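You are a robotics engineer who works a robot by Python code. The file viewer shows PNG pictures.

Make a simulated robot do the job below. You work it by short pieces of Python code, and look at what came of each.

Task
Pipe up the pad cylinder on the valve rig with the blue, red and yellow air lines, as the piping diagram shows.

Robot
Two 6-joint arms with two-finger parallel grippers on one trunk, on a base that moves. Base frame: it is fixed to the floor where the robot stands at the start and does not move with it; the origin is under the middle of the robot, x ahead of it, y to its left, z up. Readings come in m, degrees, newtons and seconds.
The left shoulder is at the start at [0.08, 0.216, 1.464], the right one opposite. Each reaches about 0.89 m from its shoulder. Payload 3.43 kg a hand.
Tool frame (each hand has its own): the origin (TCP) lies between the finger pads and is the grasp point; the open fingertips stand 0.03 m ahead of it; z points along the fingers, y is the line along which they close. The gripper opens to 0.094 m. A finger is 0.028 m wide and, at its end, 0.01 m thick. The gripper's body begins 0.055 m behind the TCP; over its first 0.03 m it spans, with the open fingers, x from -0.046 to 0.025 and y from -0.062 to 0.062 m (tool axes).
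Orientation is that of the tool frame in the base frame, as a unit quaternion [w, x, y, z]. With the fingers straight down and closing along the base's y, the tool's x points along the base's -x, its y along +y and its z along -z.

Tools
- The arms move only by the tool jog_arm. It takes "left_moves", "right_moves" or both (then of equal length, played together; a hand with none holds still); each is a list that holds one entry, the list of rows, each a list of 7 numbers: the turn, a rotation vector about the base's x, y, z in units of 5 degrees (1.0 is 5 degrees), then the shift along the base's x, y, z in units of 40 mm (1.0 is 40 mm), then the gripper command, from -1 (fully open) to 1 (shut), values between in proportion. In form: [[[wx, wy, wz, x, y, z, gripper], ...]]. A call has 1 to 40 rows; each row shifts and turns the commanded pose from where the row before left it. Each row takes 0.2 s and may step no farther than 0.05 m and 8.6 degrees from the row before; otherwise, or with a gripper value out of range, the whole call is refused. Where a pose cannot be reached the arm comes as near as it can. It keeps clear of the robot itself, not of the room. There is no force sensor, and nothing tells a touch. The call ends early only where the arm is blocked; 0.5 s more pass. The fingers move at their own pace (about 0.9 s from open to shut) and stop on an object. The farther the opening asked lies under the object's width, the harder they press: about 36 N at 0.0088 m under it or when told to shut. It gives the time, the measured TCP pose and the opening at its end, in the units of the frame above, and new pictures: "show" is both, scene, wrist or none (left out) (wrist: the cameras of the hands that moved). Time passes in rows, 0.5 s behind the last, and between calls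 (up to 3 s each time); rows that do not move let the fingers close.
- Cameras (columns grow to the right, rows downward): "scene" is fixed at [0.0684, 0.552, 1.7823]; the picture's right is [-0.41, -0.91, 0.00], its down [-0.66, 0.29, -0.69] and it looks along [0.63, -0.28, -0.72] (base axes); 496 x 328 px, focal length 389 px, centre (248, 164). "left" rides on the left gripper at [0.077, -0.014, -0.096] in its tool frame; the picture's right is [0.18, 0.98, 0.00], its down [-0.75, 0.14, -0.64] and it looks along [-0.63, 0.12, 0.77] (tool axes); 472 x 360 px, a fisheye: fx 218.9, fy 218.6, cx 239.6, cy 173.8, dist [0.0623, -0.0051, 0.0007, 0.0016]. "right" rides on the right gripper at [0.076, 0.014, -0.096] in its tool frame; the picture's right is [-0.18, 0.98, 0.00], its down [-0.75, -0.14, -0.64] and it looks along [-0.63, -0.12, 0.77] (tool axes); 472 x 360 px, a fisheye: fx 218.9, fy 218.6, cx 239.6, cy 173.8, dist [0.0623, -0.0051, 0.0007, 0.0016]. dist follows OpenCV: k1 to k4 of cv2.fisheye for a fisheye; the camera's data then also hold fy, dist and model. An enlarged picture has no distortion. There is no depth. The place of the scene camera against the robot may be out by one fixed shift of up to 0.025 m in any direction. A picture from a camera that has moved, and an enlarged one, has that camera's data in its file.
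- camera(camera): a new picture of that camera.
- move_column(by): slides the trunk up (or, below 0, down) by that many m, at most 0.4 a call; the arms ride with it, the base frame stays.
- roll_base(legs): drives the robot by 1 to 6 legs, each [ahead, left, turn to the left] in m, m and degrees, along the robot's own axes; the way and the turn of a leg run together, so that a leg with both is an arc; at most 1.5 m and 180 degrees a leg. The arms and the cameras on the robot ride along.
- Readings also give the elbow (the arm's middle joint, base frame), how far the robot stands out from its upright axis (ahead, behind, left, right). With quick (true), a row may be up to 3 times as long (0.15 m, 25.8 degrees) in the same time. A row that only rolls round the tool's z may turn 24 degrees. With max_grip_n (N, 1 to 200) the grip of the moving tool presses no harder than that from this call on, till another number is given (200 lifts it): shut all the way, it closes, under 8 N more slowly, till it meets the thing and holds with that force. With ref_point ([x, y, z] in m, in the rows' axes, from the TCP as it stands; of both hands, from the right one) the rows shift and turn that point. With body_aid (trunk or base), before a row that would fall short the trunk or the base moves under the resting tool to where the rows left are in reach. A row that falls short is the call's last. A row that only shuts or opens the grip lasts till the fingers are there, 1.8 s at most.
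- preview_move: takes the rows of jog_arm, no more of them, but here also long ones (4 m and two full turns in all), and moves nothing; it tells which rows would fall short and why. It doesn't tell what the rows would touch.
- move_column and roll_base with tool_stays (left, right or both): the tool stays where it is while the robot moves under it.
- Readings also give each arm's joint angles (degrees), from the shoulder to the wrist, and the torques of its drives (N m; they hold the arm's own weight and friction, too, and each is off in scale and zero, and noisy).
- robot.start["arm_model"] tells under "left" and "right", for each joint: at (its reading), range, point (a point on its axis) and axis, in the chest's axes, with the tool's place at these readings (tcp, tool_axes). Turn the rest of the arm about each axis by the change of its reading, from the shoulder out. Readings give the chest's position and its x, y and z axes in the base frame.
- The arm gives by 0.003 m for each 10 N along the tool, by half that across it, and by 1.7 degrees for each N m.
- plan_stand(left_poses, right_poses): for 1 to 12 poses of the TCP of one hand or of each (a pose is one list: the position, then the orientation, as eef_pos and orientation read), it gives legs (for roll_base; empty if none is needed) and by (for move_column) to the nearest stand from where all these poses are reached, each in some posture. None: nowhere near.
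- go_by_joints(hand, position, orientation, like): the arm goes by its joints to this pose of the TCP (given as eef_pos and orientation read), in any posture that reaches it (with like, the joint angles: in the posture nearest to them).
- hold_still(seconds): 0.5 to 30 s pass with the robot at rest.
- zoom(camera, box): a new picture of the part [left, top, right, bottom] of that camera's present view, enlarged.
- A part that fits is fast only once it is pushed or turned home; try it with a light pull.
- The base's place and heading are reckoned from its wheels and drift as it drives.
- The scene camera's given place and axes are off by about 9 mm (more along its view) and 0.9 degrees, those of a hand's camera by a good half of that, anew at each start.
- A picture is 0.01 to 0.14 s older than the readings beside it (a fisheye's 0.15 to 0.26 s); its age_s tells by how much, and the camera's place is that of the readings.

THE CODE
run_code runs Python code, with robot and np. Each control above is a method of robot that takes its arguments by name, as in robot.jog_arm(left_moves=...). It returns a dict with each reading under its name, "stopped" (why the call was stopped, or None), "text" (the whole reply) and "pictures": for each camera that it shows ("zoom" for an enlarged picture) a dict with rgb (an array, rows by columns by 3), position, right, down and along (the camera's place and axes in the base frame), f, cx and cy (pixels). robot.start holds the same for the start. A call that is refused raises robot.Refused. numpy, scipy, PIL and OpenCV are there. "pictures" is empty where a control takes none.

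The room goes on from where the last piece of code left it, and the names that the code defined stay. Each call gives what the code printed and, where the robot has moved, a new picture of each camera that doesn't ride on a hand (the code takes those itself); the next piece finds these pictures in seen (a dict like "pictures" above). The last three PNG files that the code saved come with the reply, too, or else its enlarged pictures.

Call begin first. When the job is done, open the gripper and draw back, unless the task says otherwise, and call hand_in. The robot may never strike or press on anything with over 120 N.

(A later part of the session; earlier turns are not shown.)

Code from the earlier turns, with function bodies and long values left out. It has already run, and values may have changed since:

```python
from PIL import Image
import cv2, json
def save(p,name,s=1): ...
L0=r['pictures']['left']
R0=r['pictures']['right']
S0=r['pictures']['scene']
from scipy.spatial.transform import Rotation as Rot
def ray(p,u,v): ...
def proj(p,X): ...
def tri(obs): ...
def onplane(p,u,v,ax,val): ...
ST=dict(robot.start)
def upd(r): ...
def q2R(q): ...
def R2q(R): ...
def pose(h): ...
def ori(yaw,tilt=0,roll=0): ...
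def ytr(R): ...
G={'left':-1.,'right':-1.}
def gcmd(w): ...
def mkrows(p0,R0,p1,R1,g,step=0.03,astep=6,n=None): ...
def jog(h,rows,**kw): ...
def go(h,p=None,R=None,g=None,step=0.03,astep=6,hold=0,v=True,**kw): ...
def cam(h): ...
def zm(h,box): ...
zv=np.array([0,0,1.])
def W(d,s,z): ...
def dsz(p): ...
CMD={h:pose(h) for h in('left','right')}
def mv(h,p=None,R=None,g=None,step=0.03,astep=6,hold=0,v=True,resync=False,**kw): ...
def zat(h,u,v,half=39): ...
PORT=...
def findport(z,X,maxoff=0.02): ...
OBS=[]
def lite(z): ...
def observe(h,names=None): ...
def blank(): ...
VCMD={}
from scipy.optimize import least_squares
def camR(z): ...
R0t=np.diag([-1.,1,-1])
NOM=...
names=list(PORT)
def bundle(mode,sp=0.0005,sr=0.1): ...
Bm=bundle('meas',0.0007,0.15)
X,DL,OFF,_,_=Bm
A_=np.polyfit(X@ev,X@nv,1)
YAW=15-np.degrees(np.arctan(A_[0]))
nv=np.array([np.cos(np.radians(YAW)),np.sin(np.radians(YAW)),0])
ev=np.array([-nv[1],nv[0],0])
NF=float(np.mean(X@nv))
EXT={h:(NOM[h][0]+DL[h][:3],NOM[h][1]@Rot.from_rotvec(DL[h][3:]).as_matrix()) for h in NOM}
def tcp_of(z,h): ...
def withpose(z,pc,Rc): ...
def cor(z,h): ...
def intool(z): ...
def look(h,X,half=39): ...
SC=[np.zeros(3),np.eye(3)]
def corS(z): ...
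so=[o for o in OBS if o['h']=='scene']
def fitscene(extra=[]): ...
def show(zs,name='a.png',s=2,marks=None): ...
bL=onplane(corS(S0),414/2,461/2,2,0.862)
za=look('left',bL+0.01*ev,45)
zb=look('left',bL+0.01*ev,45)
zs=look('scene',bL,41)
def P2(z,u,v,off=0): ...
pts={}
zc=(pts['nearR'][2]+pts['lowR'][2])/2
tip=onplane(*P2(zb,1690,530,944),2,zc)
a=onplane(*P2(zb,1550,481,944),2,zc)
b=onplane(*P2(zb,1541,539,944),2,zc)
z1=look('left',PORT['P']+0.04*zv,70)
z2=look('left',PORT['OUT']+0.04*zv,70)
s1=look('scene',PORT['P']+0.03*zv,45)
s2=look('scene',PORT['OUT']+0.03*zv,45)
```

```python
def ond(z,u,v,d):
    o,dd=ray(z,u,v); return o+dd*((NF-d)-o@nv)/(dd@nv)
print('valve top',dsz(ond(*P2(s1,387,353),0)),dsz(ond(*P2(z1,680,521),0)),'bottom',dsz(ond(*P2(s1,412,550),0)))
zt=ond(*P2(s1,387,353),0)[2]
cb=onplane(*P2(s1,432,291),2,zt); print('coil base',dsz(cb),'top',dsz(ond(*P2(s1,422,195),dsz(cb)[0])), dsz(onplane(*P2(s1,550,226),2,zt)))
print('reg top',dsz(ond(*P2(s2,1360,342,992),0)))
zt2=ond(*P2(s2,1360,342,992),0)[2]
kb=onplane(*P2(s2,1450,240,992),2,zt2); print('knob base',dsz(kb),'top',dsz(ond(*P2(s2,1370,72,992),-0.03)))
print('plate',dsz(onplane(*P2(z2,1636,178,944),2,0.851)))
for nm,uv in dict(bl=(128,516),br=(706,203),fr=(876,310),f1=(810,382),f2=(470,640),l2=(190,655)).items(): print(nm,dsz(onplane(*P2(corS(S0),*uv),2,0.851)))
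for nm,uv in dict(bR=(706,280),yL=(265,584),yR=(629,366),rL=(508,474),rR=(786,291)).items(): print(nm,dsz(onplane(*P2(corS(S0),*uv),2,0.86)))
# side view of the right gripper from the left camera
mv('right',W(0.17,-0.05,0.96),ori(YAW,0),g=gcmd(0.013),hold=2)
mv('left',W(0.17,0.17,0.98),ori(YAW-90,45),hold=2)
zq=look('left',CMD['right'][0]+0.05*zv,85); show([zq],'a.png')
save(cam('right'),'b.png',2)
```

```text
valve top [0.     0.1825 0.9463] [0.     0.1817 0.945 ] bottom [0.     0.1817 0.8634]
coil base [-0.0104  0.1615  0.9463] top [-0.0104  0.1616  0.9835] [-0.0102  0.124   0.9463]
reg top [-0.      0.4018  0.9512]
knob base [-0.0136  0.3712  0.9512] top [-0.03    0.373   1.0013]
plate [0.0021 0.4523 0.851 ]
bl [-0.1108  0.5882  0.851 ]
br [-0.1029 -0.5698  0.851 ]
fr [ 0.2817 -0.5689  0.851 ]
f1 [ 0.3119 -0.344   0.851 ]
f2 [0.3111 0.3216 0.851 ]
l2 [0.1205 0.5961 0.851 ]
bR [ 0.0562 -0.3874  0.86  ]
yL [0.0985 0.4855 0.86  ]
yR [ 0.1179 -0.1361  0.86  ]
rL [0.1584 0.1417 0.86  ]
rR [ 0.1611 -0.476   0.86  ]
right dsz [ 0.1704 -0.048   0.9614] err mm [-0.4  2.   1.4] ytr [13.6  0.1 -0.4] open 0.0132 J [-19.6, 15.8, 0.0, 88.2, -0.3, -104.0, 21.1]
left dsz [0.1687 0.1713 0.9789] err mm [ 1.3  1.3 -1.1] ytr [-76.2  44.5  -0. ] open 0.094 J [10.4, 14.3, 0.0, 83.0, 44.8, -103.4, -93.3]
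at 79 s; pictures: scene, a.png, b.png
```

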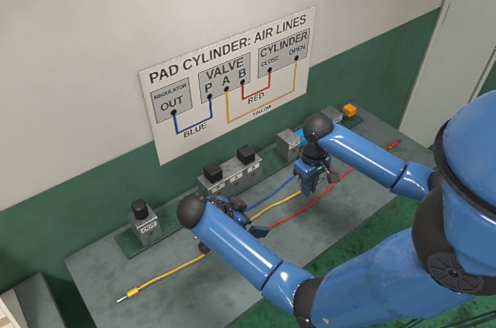

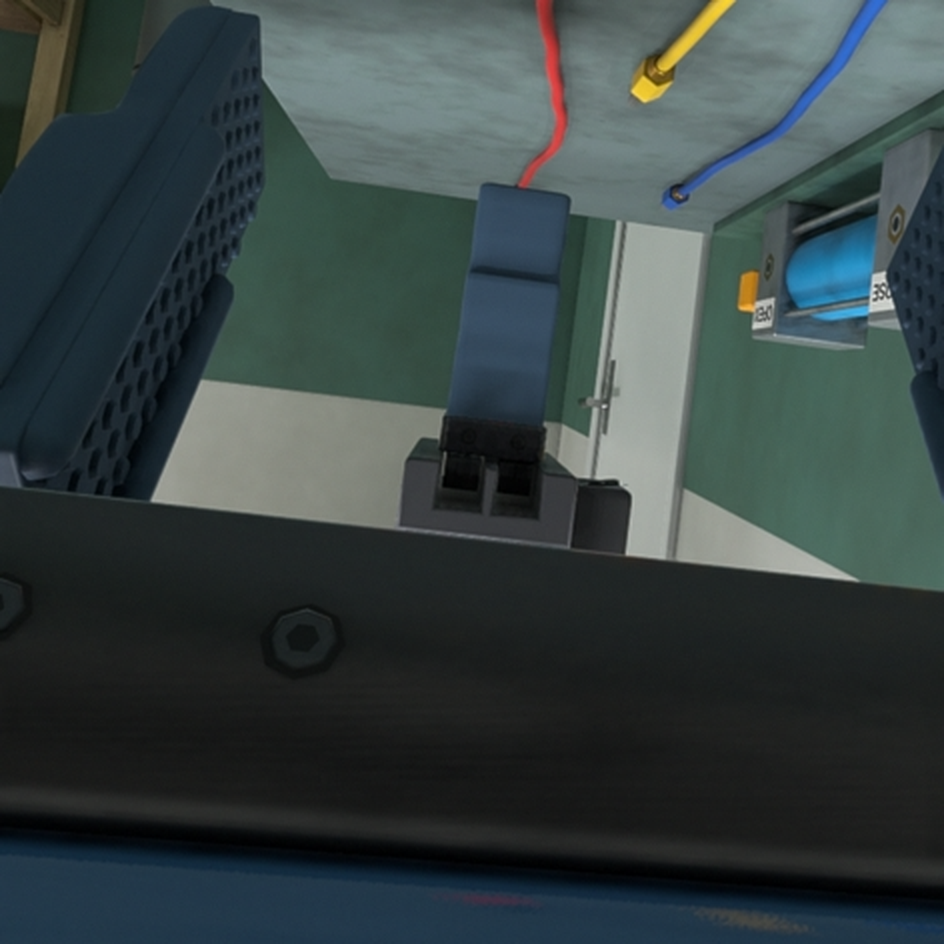

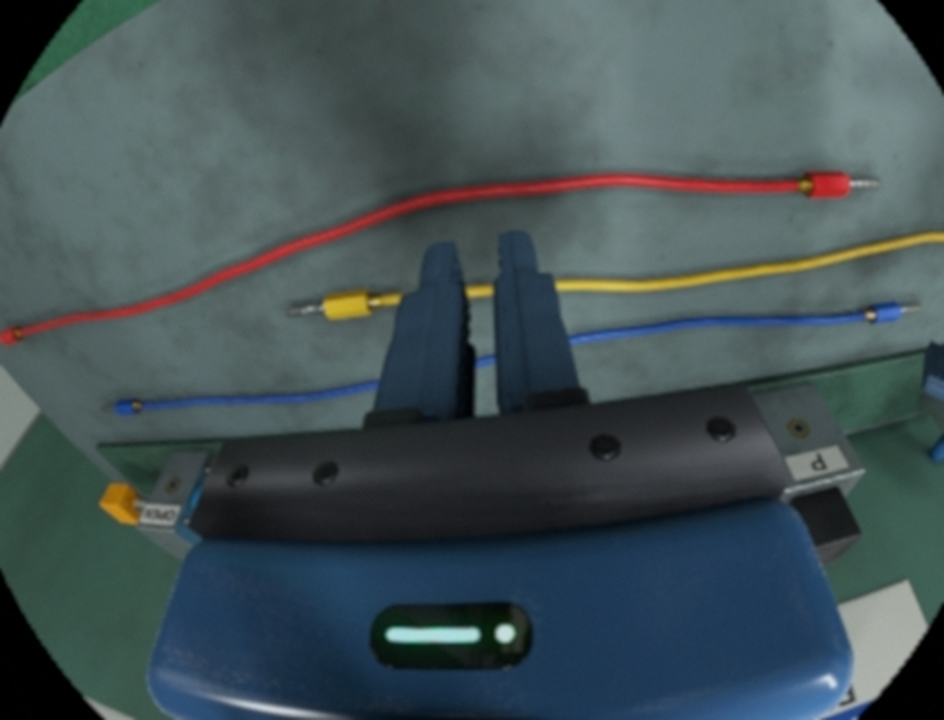

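```python
pr,Rr=pose('right')
def onTy(z,u,v,y,pt,Rt):
    o,d=ray(z,u,v); o=Rt.T@(o-pt); d=Rt.T@d; return o+d*(y-o[1])/d[1]
for nm,uv,y in [('tipRear',(481,183),0.012),('tipFront',(571,194),0.012),('blockcorner',(632,489),0.015),('blockcorner',(632,489),0.03),('house r',(405,457),0.045),('house f',(578,480),0.045)]:
    print(nm,onTy(*P2(zq,*uv),y,pr,Rr))
ZB=0.851; ZAX=0.858
def grasp_pose(F,u,tilt=15,gap=0.0025,clear=0.0015):
    R=ori(np.degrees(np.arctan2(u[1],u[0])),tilt)
    fc=R@np.array([-0.014,0,0.03]); rc=R@np.array([0.014,0,0.03])
    p=np.array(F,float)-u*(gap+fc@u); p[2]=ZB+clear-rc[2]
    return p,R
F=(pts['nearF']+pts['farF'])/2; Rr_=(pts['nearR']+pts['farR'])/2; F[2]=ZAX; Rr_[2]=ZAX
u=(F-Rr_)/np.linalg.norm(F-Rr_); print(dsz(F),np.degrees(np.arctan2(u[1],u[0])))
gp,gR=grasp_pose(F,u); print(dsz(gp))
mv('right',W(0.2,-0.25,0.98),ori(YAW,20),g=-1)
mv('left',W(0.12,0.25,0.97),ori(YAW,20),g=gcmd(0.04),astep=8)
mv('left',W(0.09,0.25,0.96),gR,astep=8)
mv('left',gp+0.03*zv,gR,hold=2)
z=look('left',F,45); show([z],marks=[F+0.0075*zv,F+0.03*u,F+0.0075*zv-0.026*u]); save(cam('left'),'b.png',2)
```

```text
tipRear [0.0162 0.012  0.0291]
tipFront [-0.0126  0.012   0.0299]
blockcorner [-0.0434  0.015  -0.0599]
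blockcorner [-0.0409  0.03   -0.0587]
house r [ 0.0256  0.045  -0.0562]
house f [-0.0228  0.045  -0.0568]
[0.0587 0.2449 0.858 ] 103.82883328584798
[0.0586 0.2211 0.8851]
right dsz [ 0.1992 -0.2481  0.9808] err mm [0.8 1.9 0.8] ytr [13.6 20.3  0.1] open 0.0939 J [8.5, -3.8, 0.0, 113.6, 2.5, -89.6, -6.5]
left dsz [0.1177 0.2515 0.9691] err mm [ 2.3  1.5 -0.9] ytr [13.8 20.   0.3] open 0.0404 J [2.4, 10.3, 0.0, 95.1, 1.1, -85.4, -3.6]
left dsz [0.0877 0.2509 0.9593] err mm [ 2.3  0.9 -0.7] ytr [104.   14.7   0.1] open 0.0404 J [-4.0, 27.0, 0.0, 69.7, -14.7, -97.2, 91.1]
left dsz [0.0584 0.2225 0.913 ] err mm [ 0.2  1.3 -2.1] ytr [103.8  14.6   0.2] open 0.0404 J [-6.9, 34.8, 0.0, 48.2, -14.6, -84.7, 97.2]
at 88 s; pictures: scene, a.png, b.png
```

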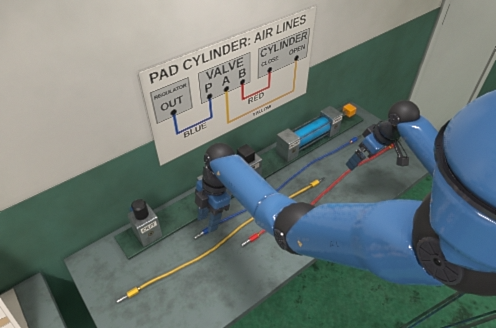

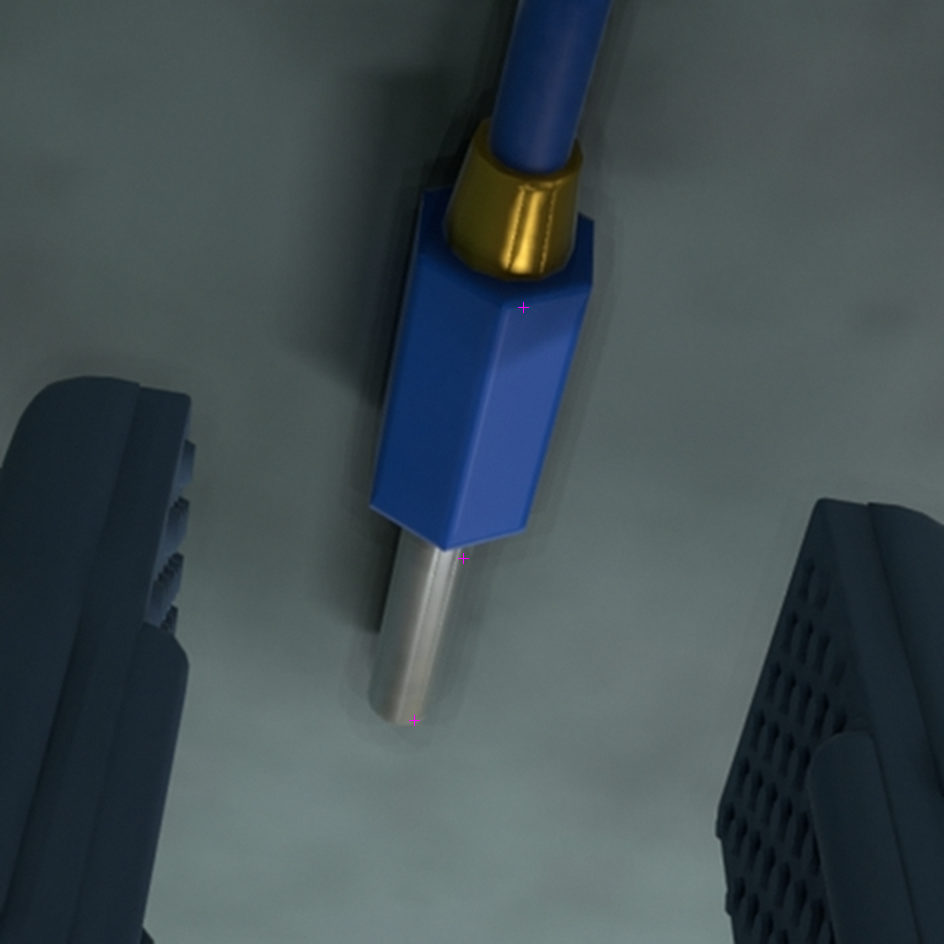

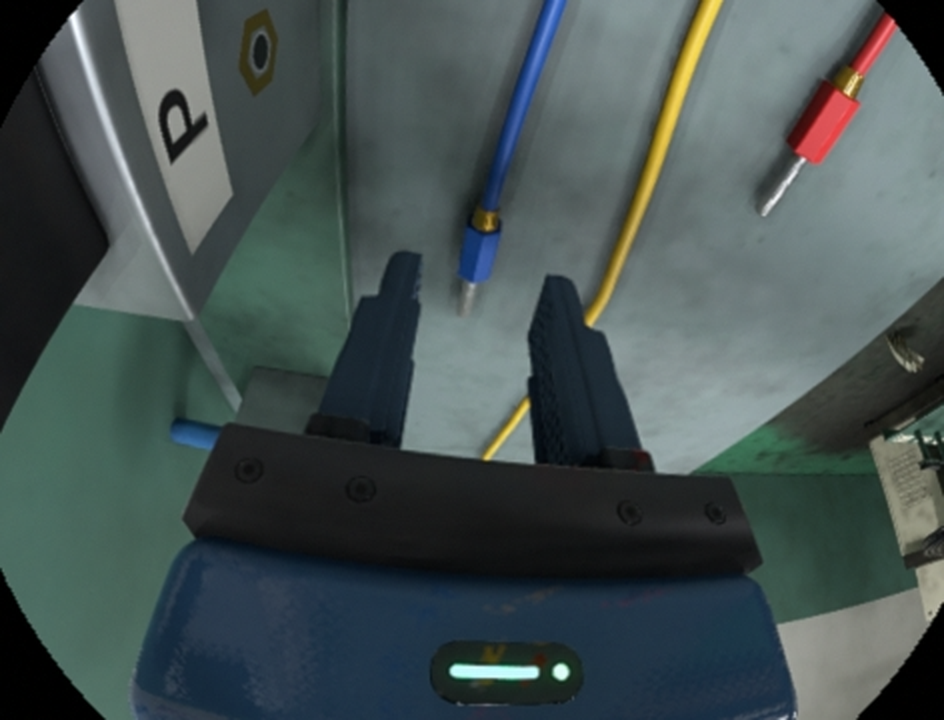

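```python
def rebias(h,b): CMD[h]=(CMD[h][0]+b[0]*nv+b[1]*ev+b[2]*zv,CMD[h][1])
rebias('left',[0.0012,0.0008,-0.0014]); rebias('right',[0.0012,0.0018,0.0])
mv('left',gp+0.008*zv,gR,step=0.01)
z0=look('left',F,45)
mv('left',gp,gR,step=0.004,hold=1)
z1=look('left',F,45)
mv('left',g=1,hold=3)
z2=look('left',F,45)
show([z1,z2],marks=[F+0.0075*zv,F+0.03*u,F+0.0075*zv-0.026*u])
```

```text
left dsz [0.0584 0.2211 0.8938] err mm [ 0.2 -0.   0.7] ytr [103.8  14.6   0.2] open 0.0404 J [-7.0, 36.3, 0.0, 41.9, -14.8, -80.1, 98.5]
left dsz [0.0593 0.2205 0.8847] err mm [-0.7 -0.6 -0.4] ytr [103.8  14.6   0.2] open 0.0404 J [-7.0, 37.2, 0.0, 38.7, -14.9, -77.8, 99.2]
left dsz [0.0589 0.2204 0.8846] err mm [-0.3 -0.7 -0.5] ytr [103.8  14.6   0.2] open 0.0137 J [-7.0, 37.3, 0.0, 38.5, -14.9, -77.7, 99.2]
at 91 s; pictures: scene, a.png
```

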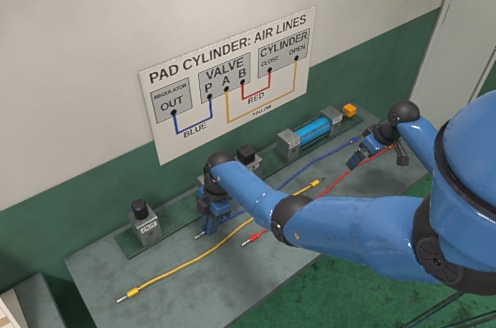

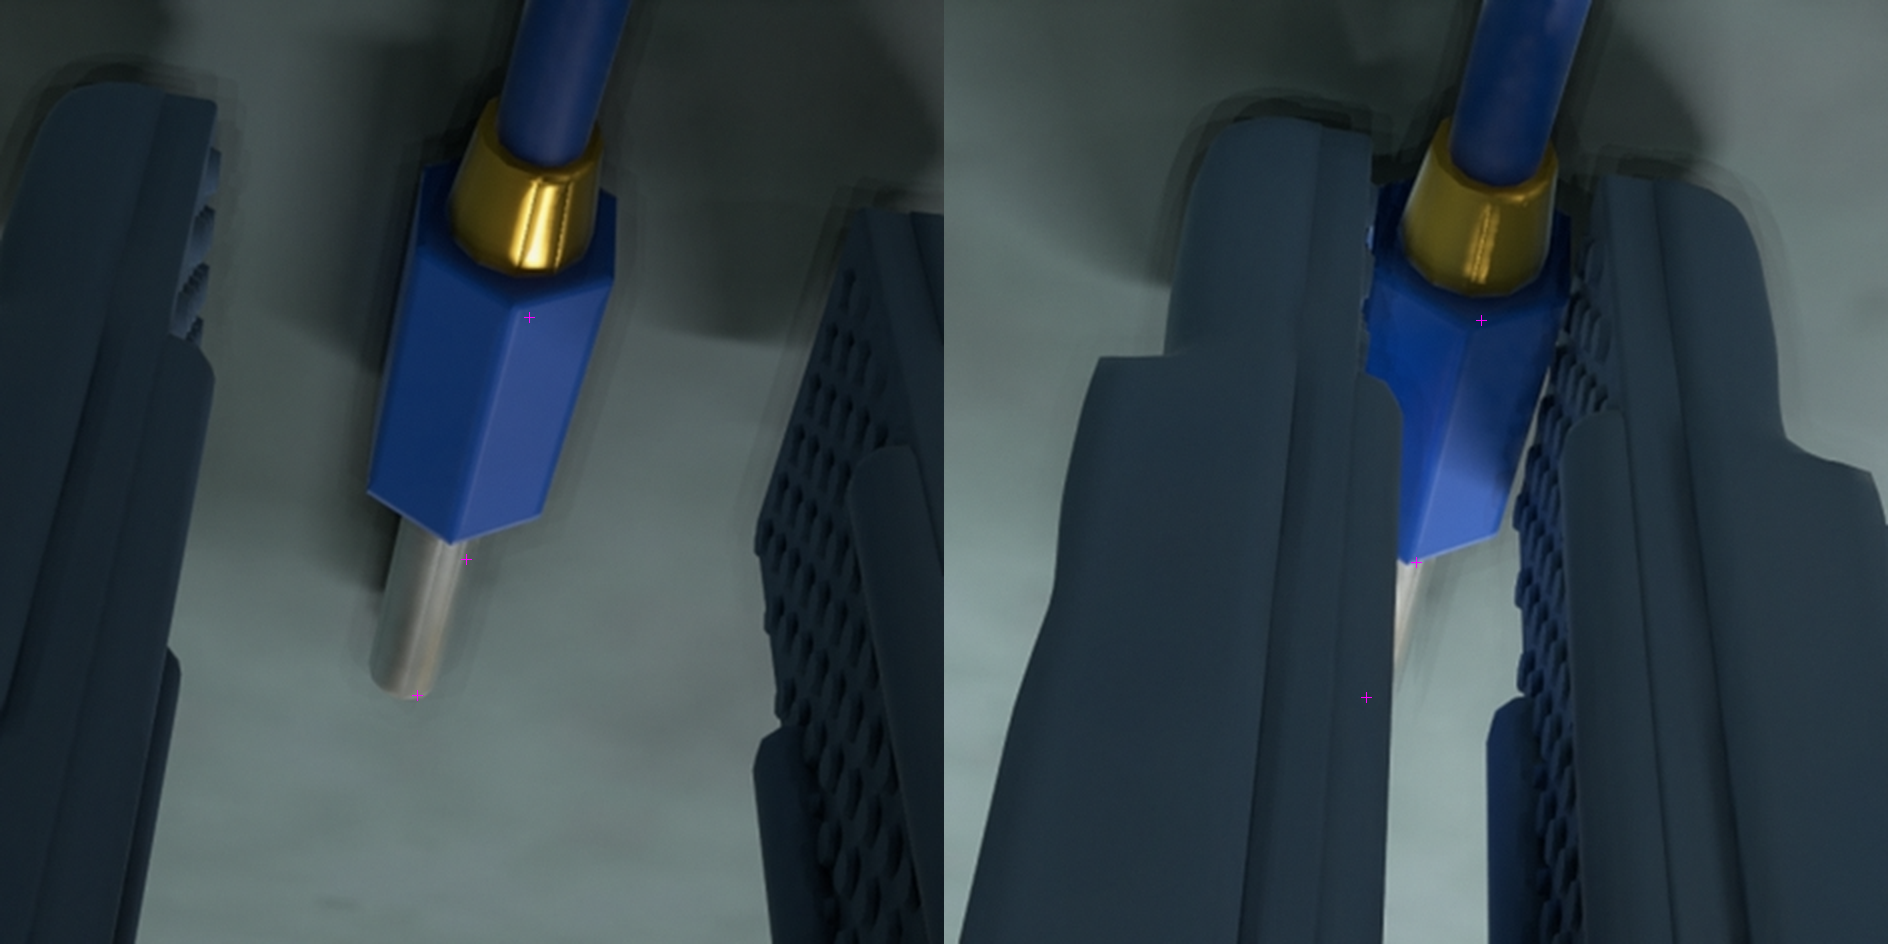

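```python
PL={}
def setplug(h,F,u,p,R):
    f=R.T@(F-p); f[1]=0; a=R.T@u; a[1]=0; a/=np.linalg.norm(a); PL[h]=dict(F=f,u=a); print('plug in tool',f,a)
setplug('left',F,u,gp-0.0004*zv-0.0005*ev,ori(103.8,14.6))
def ins_pose(h,port,gap,dlat=0,dz=0):
    # pose with the stem tip 'gap' before the port face, stem along nv
    a=PL[h]['u']; f=PL[h]['F']
    tilt=np.degrees(np.arctan2(a[2],-a[0])); yawo=np.degrees(np.arcsin(a[1]))
    R=ori(YAW-yawo,tilt)
    tip=PORT[port]-gap*nv+dlat*ev+dz*zv
    return tip-R@(f+0.03*a),R
for k in PORT: PORT[k]=W(0,dsz(PORT[k])[1],0.9013)
PORT['OUT'][2]=0.9015
mv('left',gp+0.03*zv,step=0.01)
mv('left',W(0.075,0.26,0.95),step=0.015)
mv('left',W(0.08,0.34,0.95),ori(YAW+60,15),step=0.015,astep=5)
p,R=ins_pose('left','OUT',0.03)
mv('left',p+0.01*zv,R,step=0.01,astep=5)
mv('left',p,R,step=0.01,hold=2)
z=look('left',PORT['OUT'],45); s=look('scene',PORT['OUT']-0.03*nv,41)
pt,Rt=z['tcp']; tip=pt+Rt@(PL['left']['F']+0.03*PL['left']['u'])
show([z,s],marks=[PORT['OUT'],tip]); save(cam('scene'),'b.png',2)
```

```text
plug in tool [-0.0168  0.      0.032 ] [-0.9677  0.      0.2521]
left dsz [0.0567 0.2224 0.9147] err mm [ 1.8  1.2 -0.4] ytr [103.8  14.6   0. ] open 0.0137 J [-7.0, 34.8, 0.0, 48.5, -14.6, -85.0, 97.2]
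left dsz [0.0744 0.2603 0.9501] err mm [0.6 0.3 0.1] ytr [103.8  14.6   0.2] open 0.0137 J [-2.9, 29.6, 0.0, 63.9, -14.6, -93.8, 90.8]
left dsz [0.0799 0.3385 0.9496] err mm [ 0.1 -1.5 -0.4] ytr [73.8 14.8 -0. ] open 0.0137 J [6.6, 24.4, 0.0, 72.1, -11.6, -87.4, 51.7]
left dsz [0.0834 0.3744 0.9372] err mm [ 0.8  1.6 -1. ] ytr [13.4 14.7  0. ] open 0.0137 J [16.4, 22.5, 0.0, 73.1, 4.5, -81.7, -18.1]
left dsz [0.0843 0.3734 0.9286] err mm [-0.   0.5  0.4] ytr [13.5 14.7 -0. ] open 0.0137 J [16.3, 22.4, 0.0, 71.6, 4.5, -80.1, -18.1]
at 100 s; pictures: scene, a.png, b.png
```

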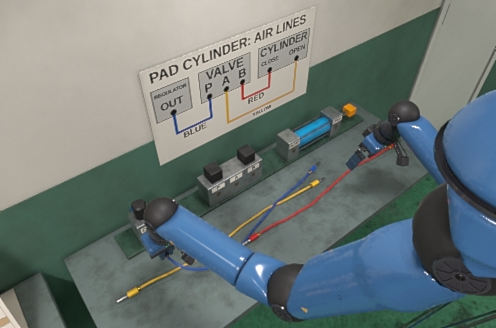

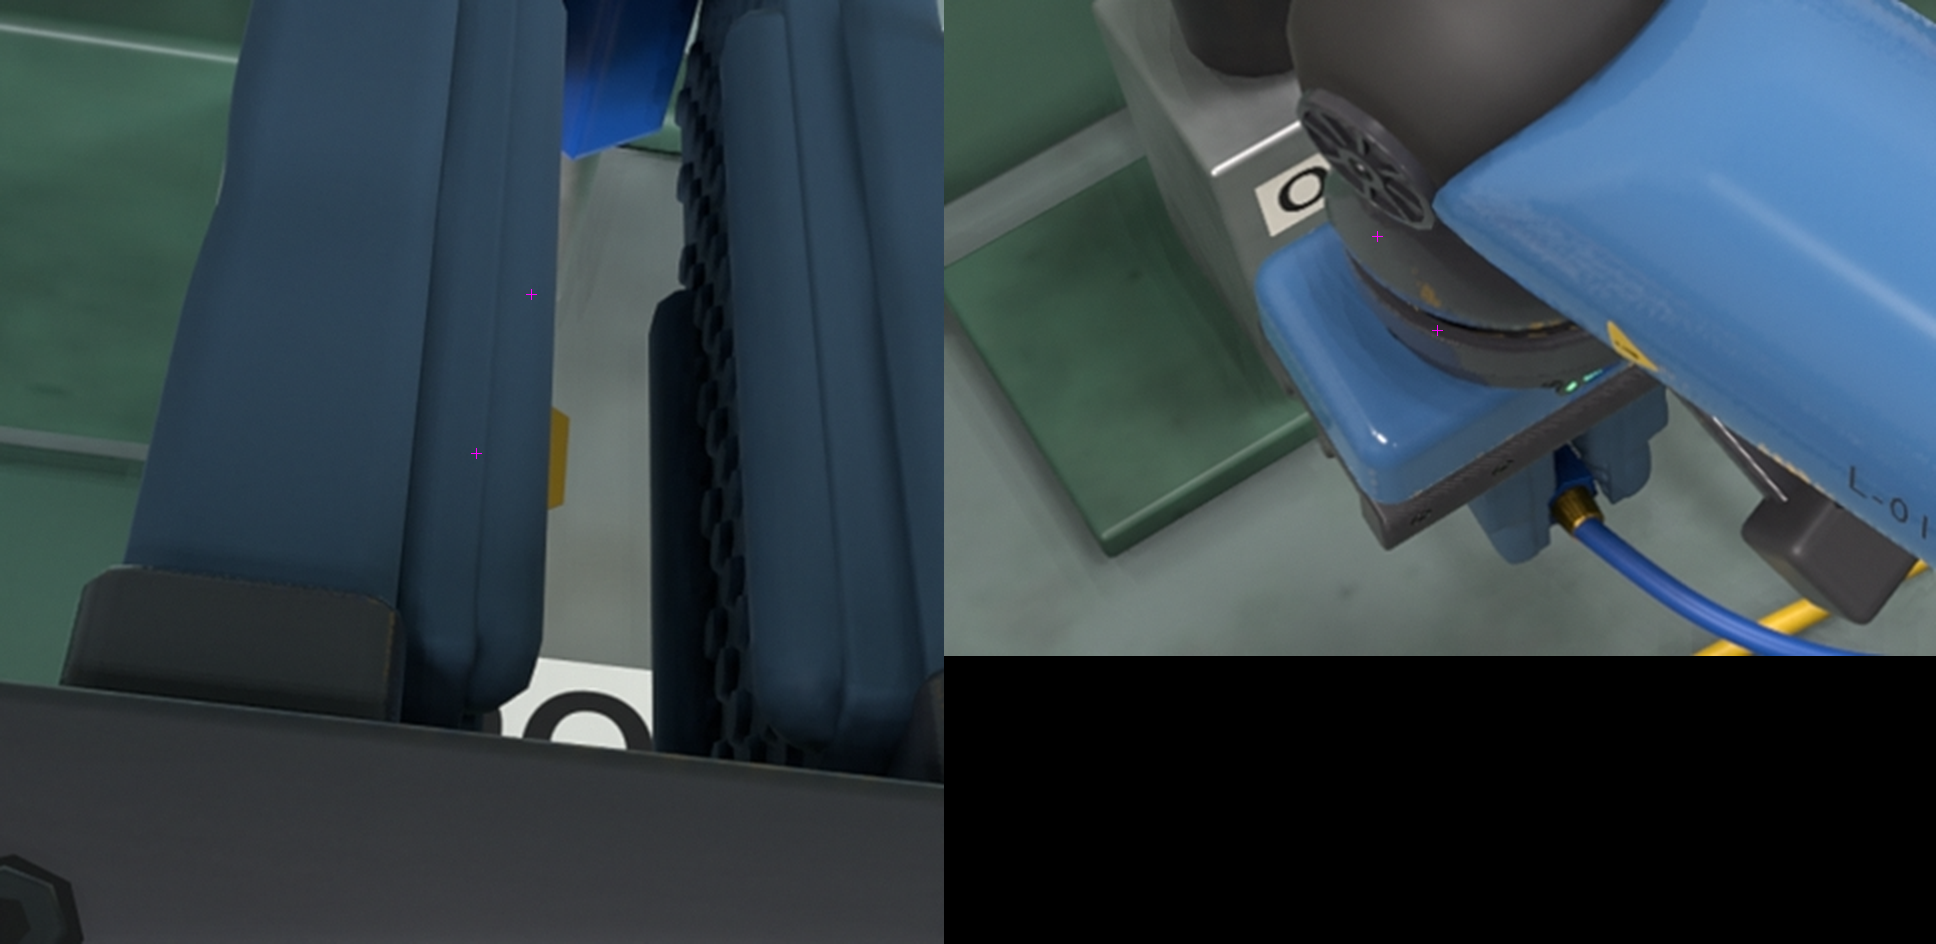

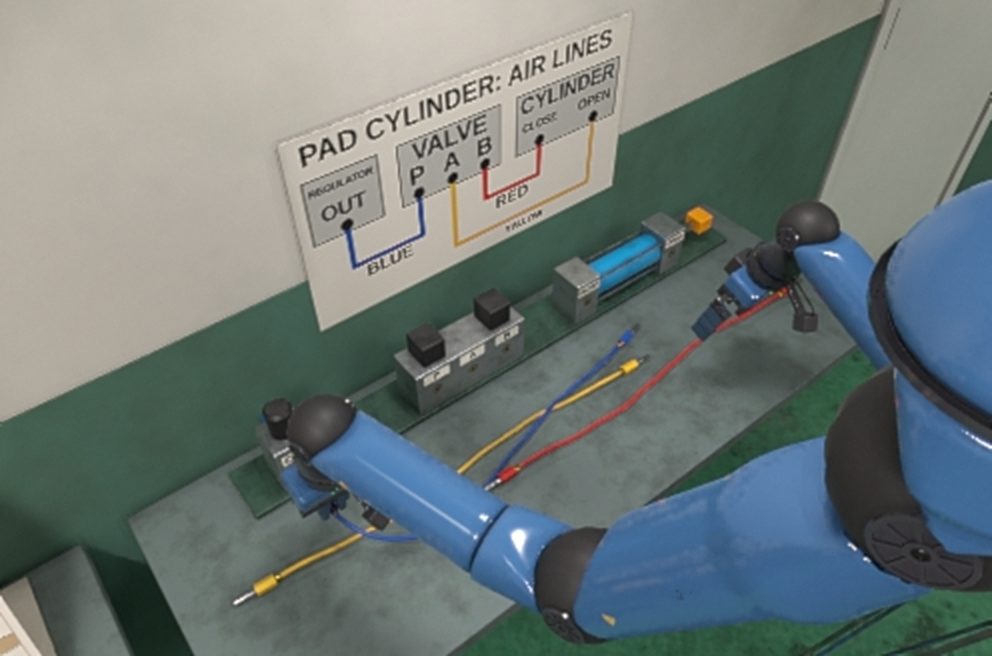

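```python
def prev(h,p,R):
    p0,R0=CMD[h]; rows=mkrows(p0,R0,p,R,G[h],0.05,10)
    r=robot.preview_move(**{h+'_moves':[rows]}); print(r['text'])
p1,R1=W(0.11,0.19,0.94),ori(YAW+72,35)
prev('right',p1,R1)
mv('right',W(0.15,0.0,0.97),ori(YAW+45,30),astep=7)
mv('right',p1,R1,hold=2)
def tipw(h):
    pt,Rt=CMD[h]; return pt+Rt@(PL[h]['F']+0.03*PL[h]['u']),pt+Rt@PL[h]['F']
T,Fw=tipw('left')
v1=look('right',T,39); show([v1],marks=[PORT['OUT'],T,Fw]); save(cam('right'),'b.png',2)
```

```text
every row is in reach
right dsz [ 0.1479 -0.0025  0.9701] err mm [ 2.1 -2.5  0.1] ytr [58.6 30.1 -0.1] open 0.0939 J [-18.6, 6.3, 0.0, 97.7, 12.5, -76.4, -24.9]
right dsz [0.1109 0.1908 0.9404] err mm [-0.9  0.8  0.4] ytr [85.5 35.  -0.2] open 0.0939 J [-31.4, 30.7, 0.0, 54.9, 24.6, -59.5, -46.8]
at 105 s; pictures: scene, a.png, b.png
```

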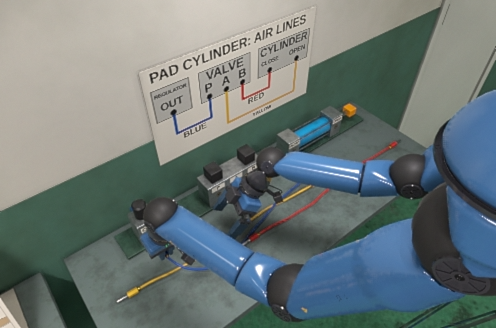

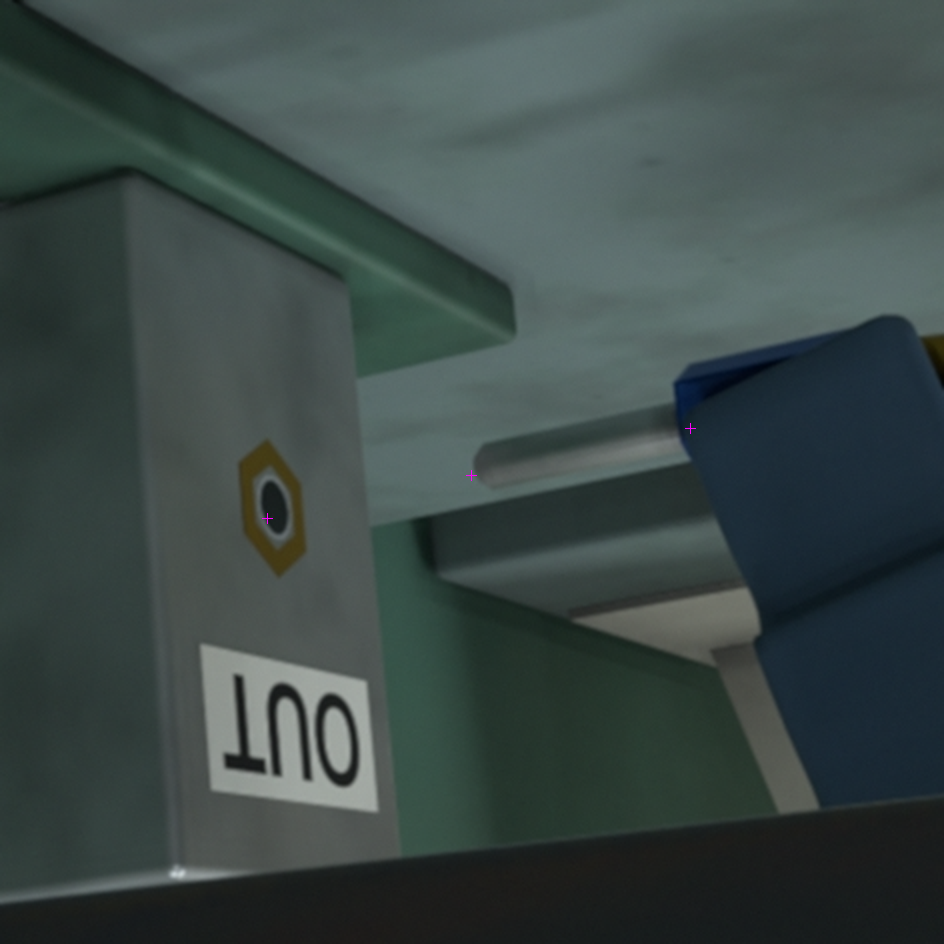

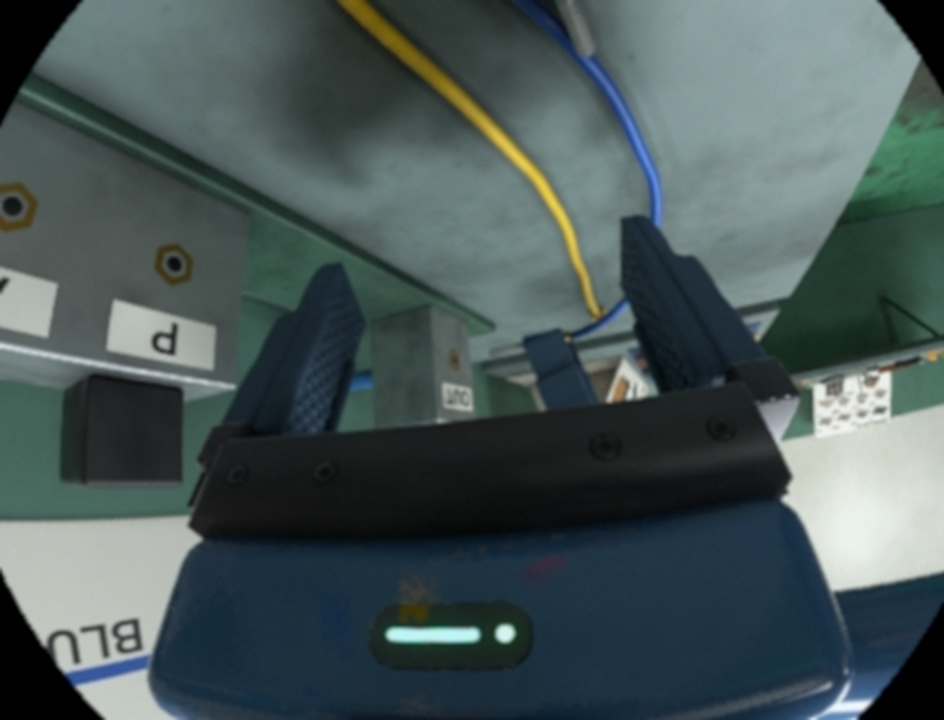

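```python
def projN(z,Xs):
    d=Xs-z['position']; c=np.stack([d@z['right'],d@z['down'],d@z['along']],-1)
    return z['cx']+z['f']*c[...,0]/c[...,2], z['cy']+z['f']*c[...,1]/c[...,2]
def rect(z,O,a,b,xr,yr,sc=16,lines=(),vlines=(),gain=1.5):
    # a to the right, b upward; ranges in mm
    xs=np.arange(int((xr[1]-xr[0])*sc))/sc+xr[0]; ys=yr[1]-np.arange(int((yr[1]-yr[0])*sc))/sc
    Xs=O+xs[None,:,None]*a/1000+ys[:,None,None]*b/1000
    U,V=projN(z,Xs); im=cv2.remap(z['rgb'],U.astype(np.float32),V.astype(np.float32),cv2.INTER_CUBIC)
    im=np.clip(im*gain,0,255).astype(np.uint8)
    for x in range(int(np.ceil(xr[0])),int(xr[1])+1):
        X_=int(round((x-xr[0])*sc)); cv2.line(im,(X_,0),(X_,14 if x%5==0 else 6),(255,255,0),1)
        if x%5==0: cv2.putText(im,str(x),(X_-8,30),0,0.45,(255,255,0),1)
    for y in range(int(np.ceil(yr[0])),int(yr[1])+1):
        Y_=int(round((yr[1]-y)*sc)); cv2.line(im,(0,Y_),(14 if y%5==0 else 6,Y_),(255,255,0),1)
        if y%5==0: cv2.putText(im,str(y),(18,Y_+4),0,0.45,(255,255,0),1)
    for y in lines:
        Y_=int(round((yr[1]-y)*sc)); im[Y_,::4]=(255,0,255); im[Y_,1::4]=(255,0,255)
    for x in vlines:
        X_=int(round((x-xr[0])*sc)); im[::4,X_]=(255,0,255); im[1::4,X_]=(255,0,255)
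    return im
def anchor(z,port):
    b=findport(z,PORT[port],0.008)
    if b is None: print('no anchor'); return z
    o,d=ray(z,b[0],b[1]); w=PORT[port]-o; sh=w-(w@d)*d; print('anchor shift mm',(sh*1000).round(1))
    z=dict(z); z['position']=o+sh; return z
def stack(ims,name='a.png',vert=False):
    if vert:
        Wd=max(i.shape[1] for i in ims); Image.fromarray(np.vstack([np.pad(i,((0,4),(0,Wd-i.shape[1]),(0,0))) for i in ims])).save(name)
    else:
        H=max(i.shape[0] for i in ims); Image.fromarray(np.hstack([np.pad(i,((0,H-i.shape[0]),(0,4),(0,0))) for i in ims])).save(name)
OTHER={'left':'right','right':'left'}
def check(h,port,gap,side=True):
    P_=PORT[port]; ims=[]
    if side:
        v=anchor(look(OTHER[h],P_-0.02*nv,39),port); check.v=v
        ims.append(rect(v,P_,-nv,zv,(-8,52),(-15,15),16,lines=(-3,0,3),vlines=(0,gap*1000,gap*1000+30)))
    z=look(h,P_-0.015*nv,39); check.z=z
    ims.append(rect(z,P_,-ev,zv,(-14,14),(-15,15),16,lines=(-4.5,0,4.5),vlines=(-7.8,0,7.8),gain=1.2))
    ims.append(rect(z,P_+0.0075*zv-(gap+0.03)*nv,-ev,nv,(-14,14),(-28,2),16,lines=(0,-26),vlines=(0,)))
    stack(ims)
p,R=ins_pose('left','OUT',0.006); mv('left',p,R,step=0.005,hold=2)
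check('left','OUT',0.006)
```

```text
left dsz [0.0594 0.3745 0.929 ] err mm [0.9 1.6 0.8] ytr [13.5 14.7 -0. ] open 0.0137 J [15.6, 27.0, 0.0, 64.2, 4.3, -77.2, -17.5]
anchor shift mm [0.8 0.  1.1]
at 107 s; pictures: scene, a.png
```

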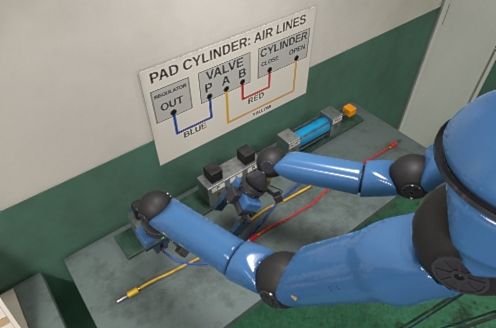

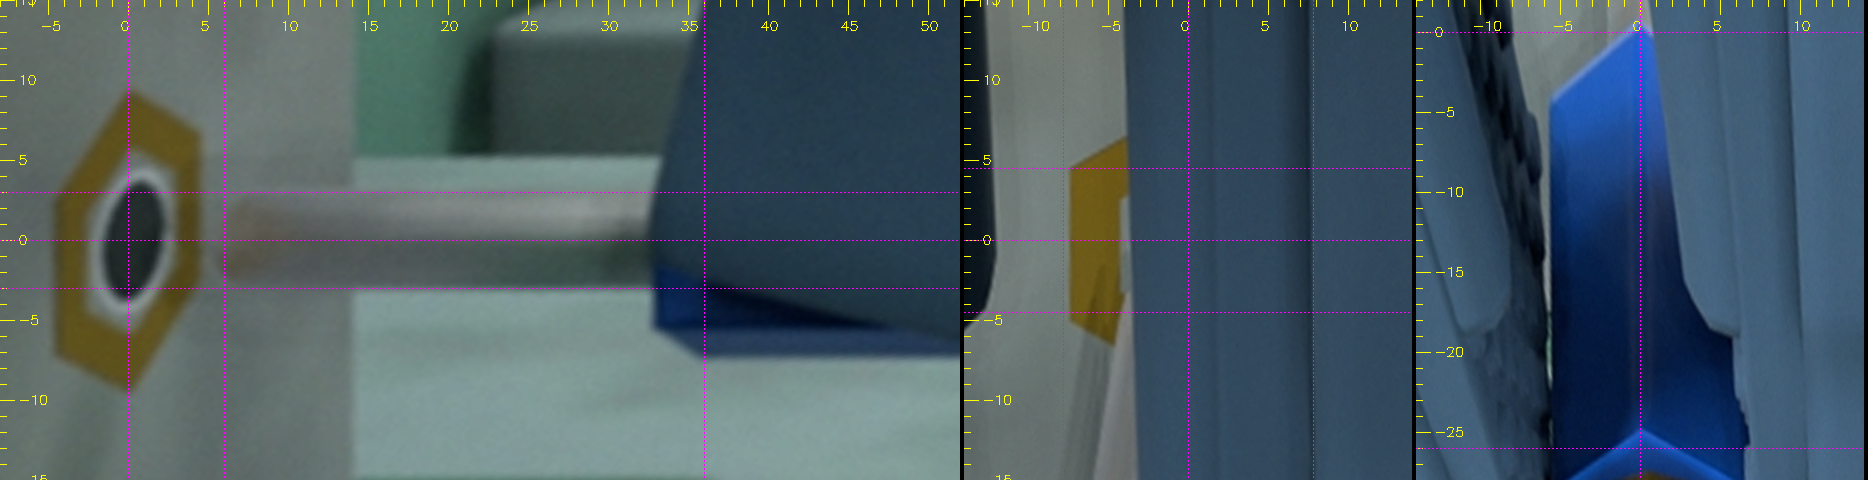

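```python
def sideview(h,port,gap,xr=(-8,42)):
    v=anchor_soft(look(OTHER[h],PORT[port]-0.02*nv,39))
    return rect(v,PORT[port],-nv,zv,xr,(-14,14),12,lines=(-3,3),vlines=(0,gap*1000+30))
def anchor_soft(v): return withpose(v,check.v['position'],camR(check.v))
def push(h,port,gaps,dlat=0,dz=0,side=True):
    ims=[]
    for g_ in gaps:
        p,R=ins_pose(h,port,g_,dlat,dz); mv(h,p,R,step=0.002,hold=1); print('   gap',g_,'tq',ST[h+'_joint torques'])
        if side: ims.append(sideview(h,port,g_))
    if side: stack(ims)
print(ST['left_joint torques'])
push('left','OUT',[-0.004,-0.010,-0.016],dlat=-0.0003)
```

```text
[0.3, 17.36, -1.1, 6.97, -0.01, 0.36, -0.08]
left dsz [0.0498 0.3733 0.9281] err mm [ 0.5  0.8 -0.1] ytr [13.6 14.6  0.1] open 0.0137 J [15.1, 28.8, 0.0, 61.2, 4.2, -76.0, -17.1]
   gap -0.004 tq [-0.17, 17.81, -0.69, 6.4, 0.12, 0.42, -0.1]
left dsz [0.0447 0.373  0.9279] err mm [-0.4  0.5 -0.3] ytr [13.5 14.7 -0. ] open 0.0137 J [15.0, 29.9, 0.0, 59.3, 4.2, -75.2, -17.1]
   gap -0.01 tq [-0.5, 18.97, -0.85, 6.82, 0.06, 0.48, -0.05]
left dsz [0.0392 0.3729 0.9279] err mm [-0.9  0.4 -0.3] ytr [13.4 14.6  0. ] open 0.0137 J [14.9, 31.2, 0.0, 57.2, 4.2, -74.6, -17.1]
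   gap -0.016 tq [0.42, 19.86, -0.7, 7.5, 0.03, 1.01, -0.01]
at 110 s; pictures: scene, a.png
```

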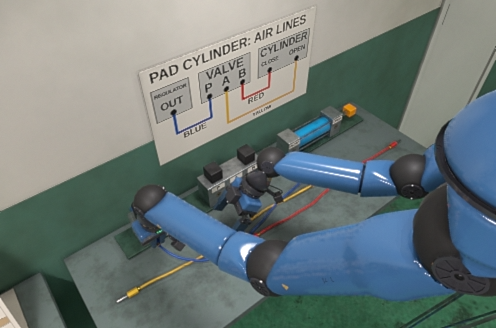

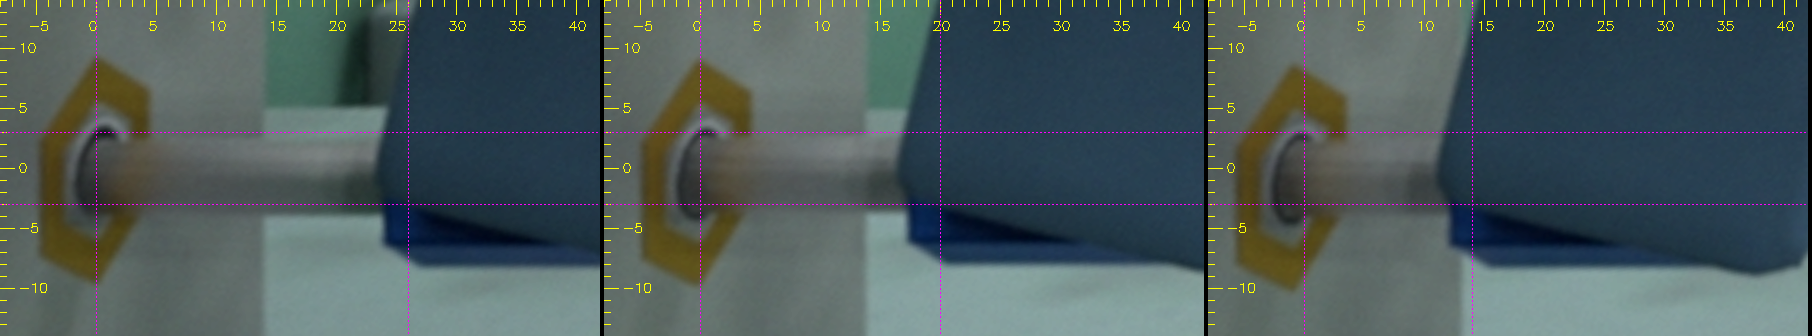

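```python
push('left','OUT',[-0.019,-0.022,-0.025],dlat=-0.0003)
```

```text
left dsz [0.0363 0.373  0.9286] err mm [-1.   0.4  0.4] ytr [13.6 14.4  0. ] open 0.0137 J [14.8, 31.8, 0.0, 56.2, 4.2, -74.2, -17.0]
   gap -0.019 tq [-0.6, 20.6, -0.54, 6.77, 0.05, 1.19, -0.02]
left dsz [0.0353 0.3737 0.9283] err mm [-3.   1.1  0.1] ytr [13.6 14.2  0. ] open 0.0137 J [14.7, 32.4, 0.0, 55.0, 4.1, -73.9, -16.9]
   gap -0.022 tq [-1.79, 21.87, -0.62, 8.15, 0.49, 1.7, -0.06]
left dsz [0.0337 0.3722 0.9288] err mm [-4.4 -0.3  0.6] ytr [13.6 13.9 -0. ] open 0.0137 J [14.6, 33.1, 0.0, 53.8, 4.0, -73.7, -16.8]
   gap -0.025 tq [-1.24, 24.96, -1.03, 8.48, 0.61, 2.68, -0.11]
at 112 s; pictures: scene, a.png
```

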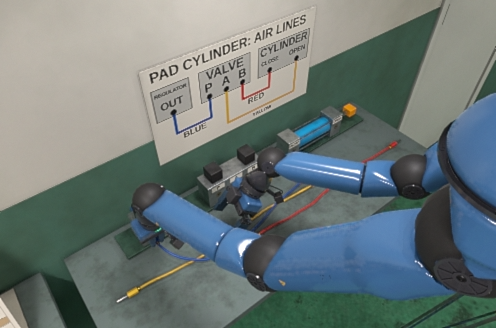

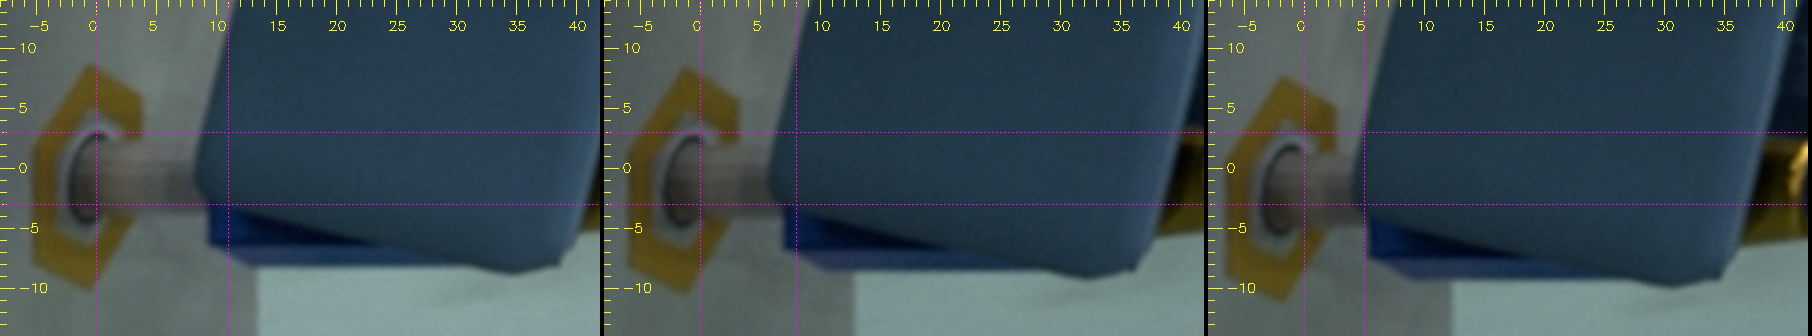

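```python
def push(h,port,gaps,dlat=0,dz=0,side=True,dt=None):
    ims=[]
    for i,g_ in enumerate(gaps):
        p,R=ins_pose(h,port,g_,dlat,dz)
        if dt is not None:
            c=p+R@PL[h]['F']; Q=Rot.from_rotvec(-ev*np.radians(dt[i])).as_matrix(); R=Q@R; p=c-R@PL[h]['F']
        mv(h,p,R,step=0.002,hold=1); print('   gap',g_,'tq',ST[h+'_joint torques'])
        if side: ims.append(sideview(h,port,g_))
    if side: stack(ims)
push('left','OUT',[-0.0275,-0.030,-0.0325],dlat=-0.0003,dt=[0.5,0.8,1.1])
```

```text
left dsz [0.0303 0.3723 0.9285] err mm [-3.2 -0.2  0.5] ytr [13.6 13.8 -0. ] open 0.0137 J [14.5, 33.7, 0.0, 52.9, 3.9, -73.3, -16.7]
   gap -0.0275 tq [-1.79, 23.45, -1.09, 8.72, 0.63, 2.39, -0.05]
left dsz [0.0305 0.3736 0.9275] err mm [-5.8  1.1 -0.4] ytr [13.7 14.4  0.1] open 0.0137 J [14.4, 33.7, 0.0, 52.6, 3.9, -72.6, -16.7]
   gap -0.03 tq [-2.3, 25.61, -0.39, 9.31, 0.72, 2.69, -0.06]
left dsz [0.0287 0.3733 0.9278] err mm [-6.4  0.7  0.1] ytr [13.6 14.1  0.2] open 0.0137 J [14.4, 34.2, 0.0, 51.7, 3.9, -72.4, -16.7]
   gap -0.0325 tq [-1.62, 25.33, -0.72, 9.55, 0.7, 2.92, -0.04]
at 114 s; pictures: scene, a.png
```

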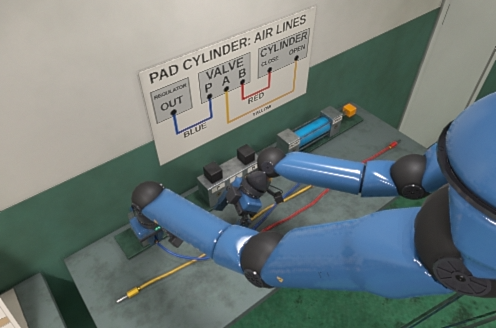

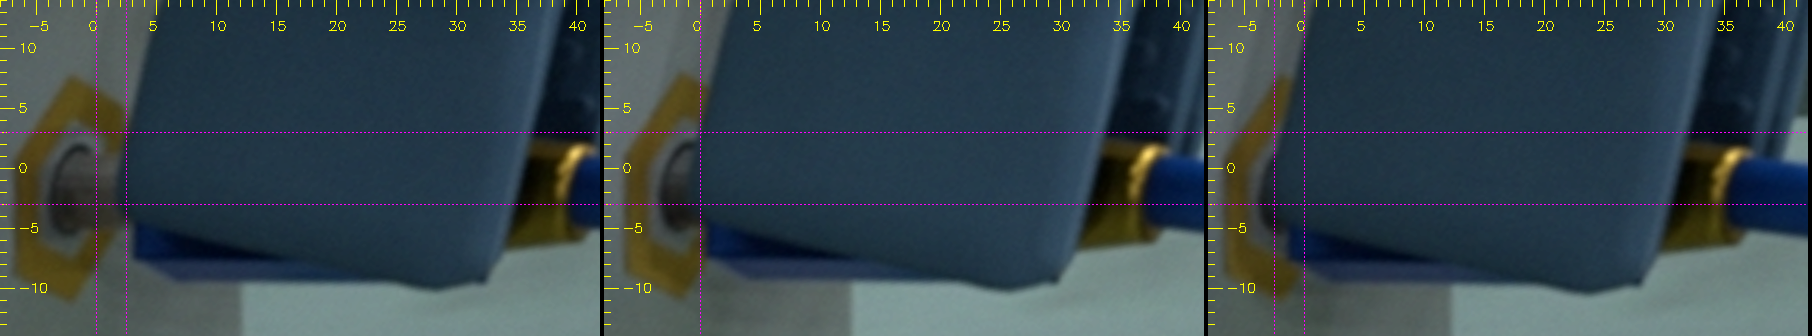

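```python
push('left','OUT',[-0.035,-0.0375,-0.040],dlat=-0.0003,dt=[1.2,1.3,1.6])
```

```text
left dsz [0.0254 0.3733 0.9273] err mm [-5.5  0.8 -0.4] ytr [13.5 14.6  0.2] open 0.0137 J [14.4, 34.5, 0.0, 51.1, 3.9, -71.7, -16.8]
   gap -0.035 tq [-1.86, 26.19, -0.96, 9.64, 0.72, 2.96, -0.02]
left dsz [0.0242 0.3726 0.9269] err mm [-6.8  0.1 -0.7] ytr [13.5 14.5  0.1] open 0.0137 J [14.3, 35.1, 0.0, 50.1, 3.9, -71.3, -16.8]
   gap -0.0375 tq [-1.84, 26.18, -0.51, 9.75, 0.87, 3.38, -0.03]
left dsz [0.0243 0.3728 0.9268] err mm [-9.3  0.2 -0.7] ytr [13.6 14.7  0.1] open 0.0137 J [14.3, 35.1, 0.0, 49.9, 4.1, -71.1, -16.8]
   gap -0.04 tq [-2.95, 27.91, -1.25, 10.61, 1.21, 4.09, -0.06]
at 117 s; pictures: scene, a.png
```

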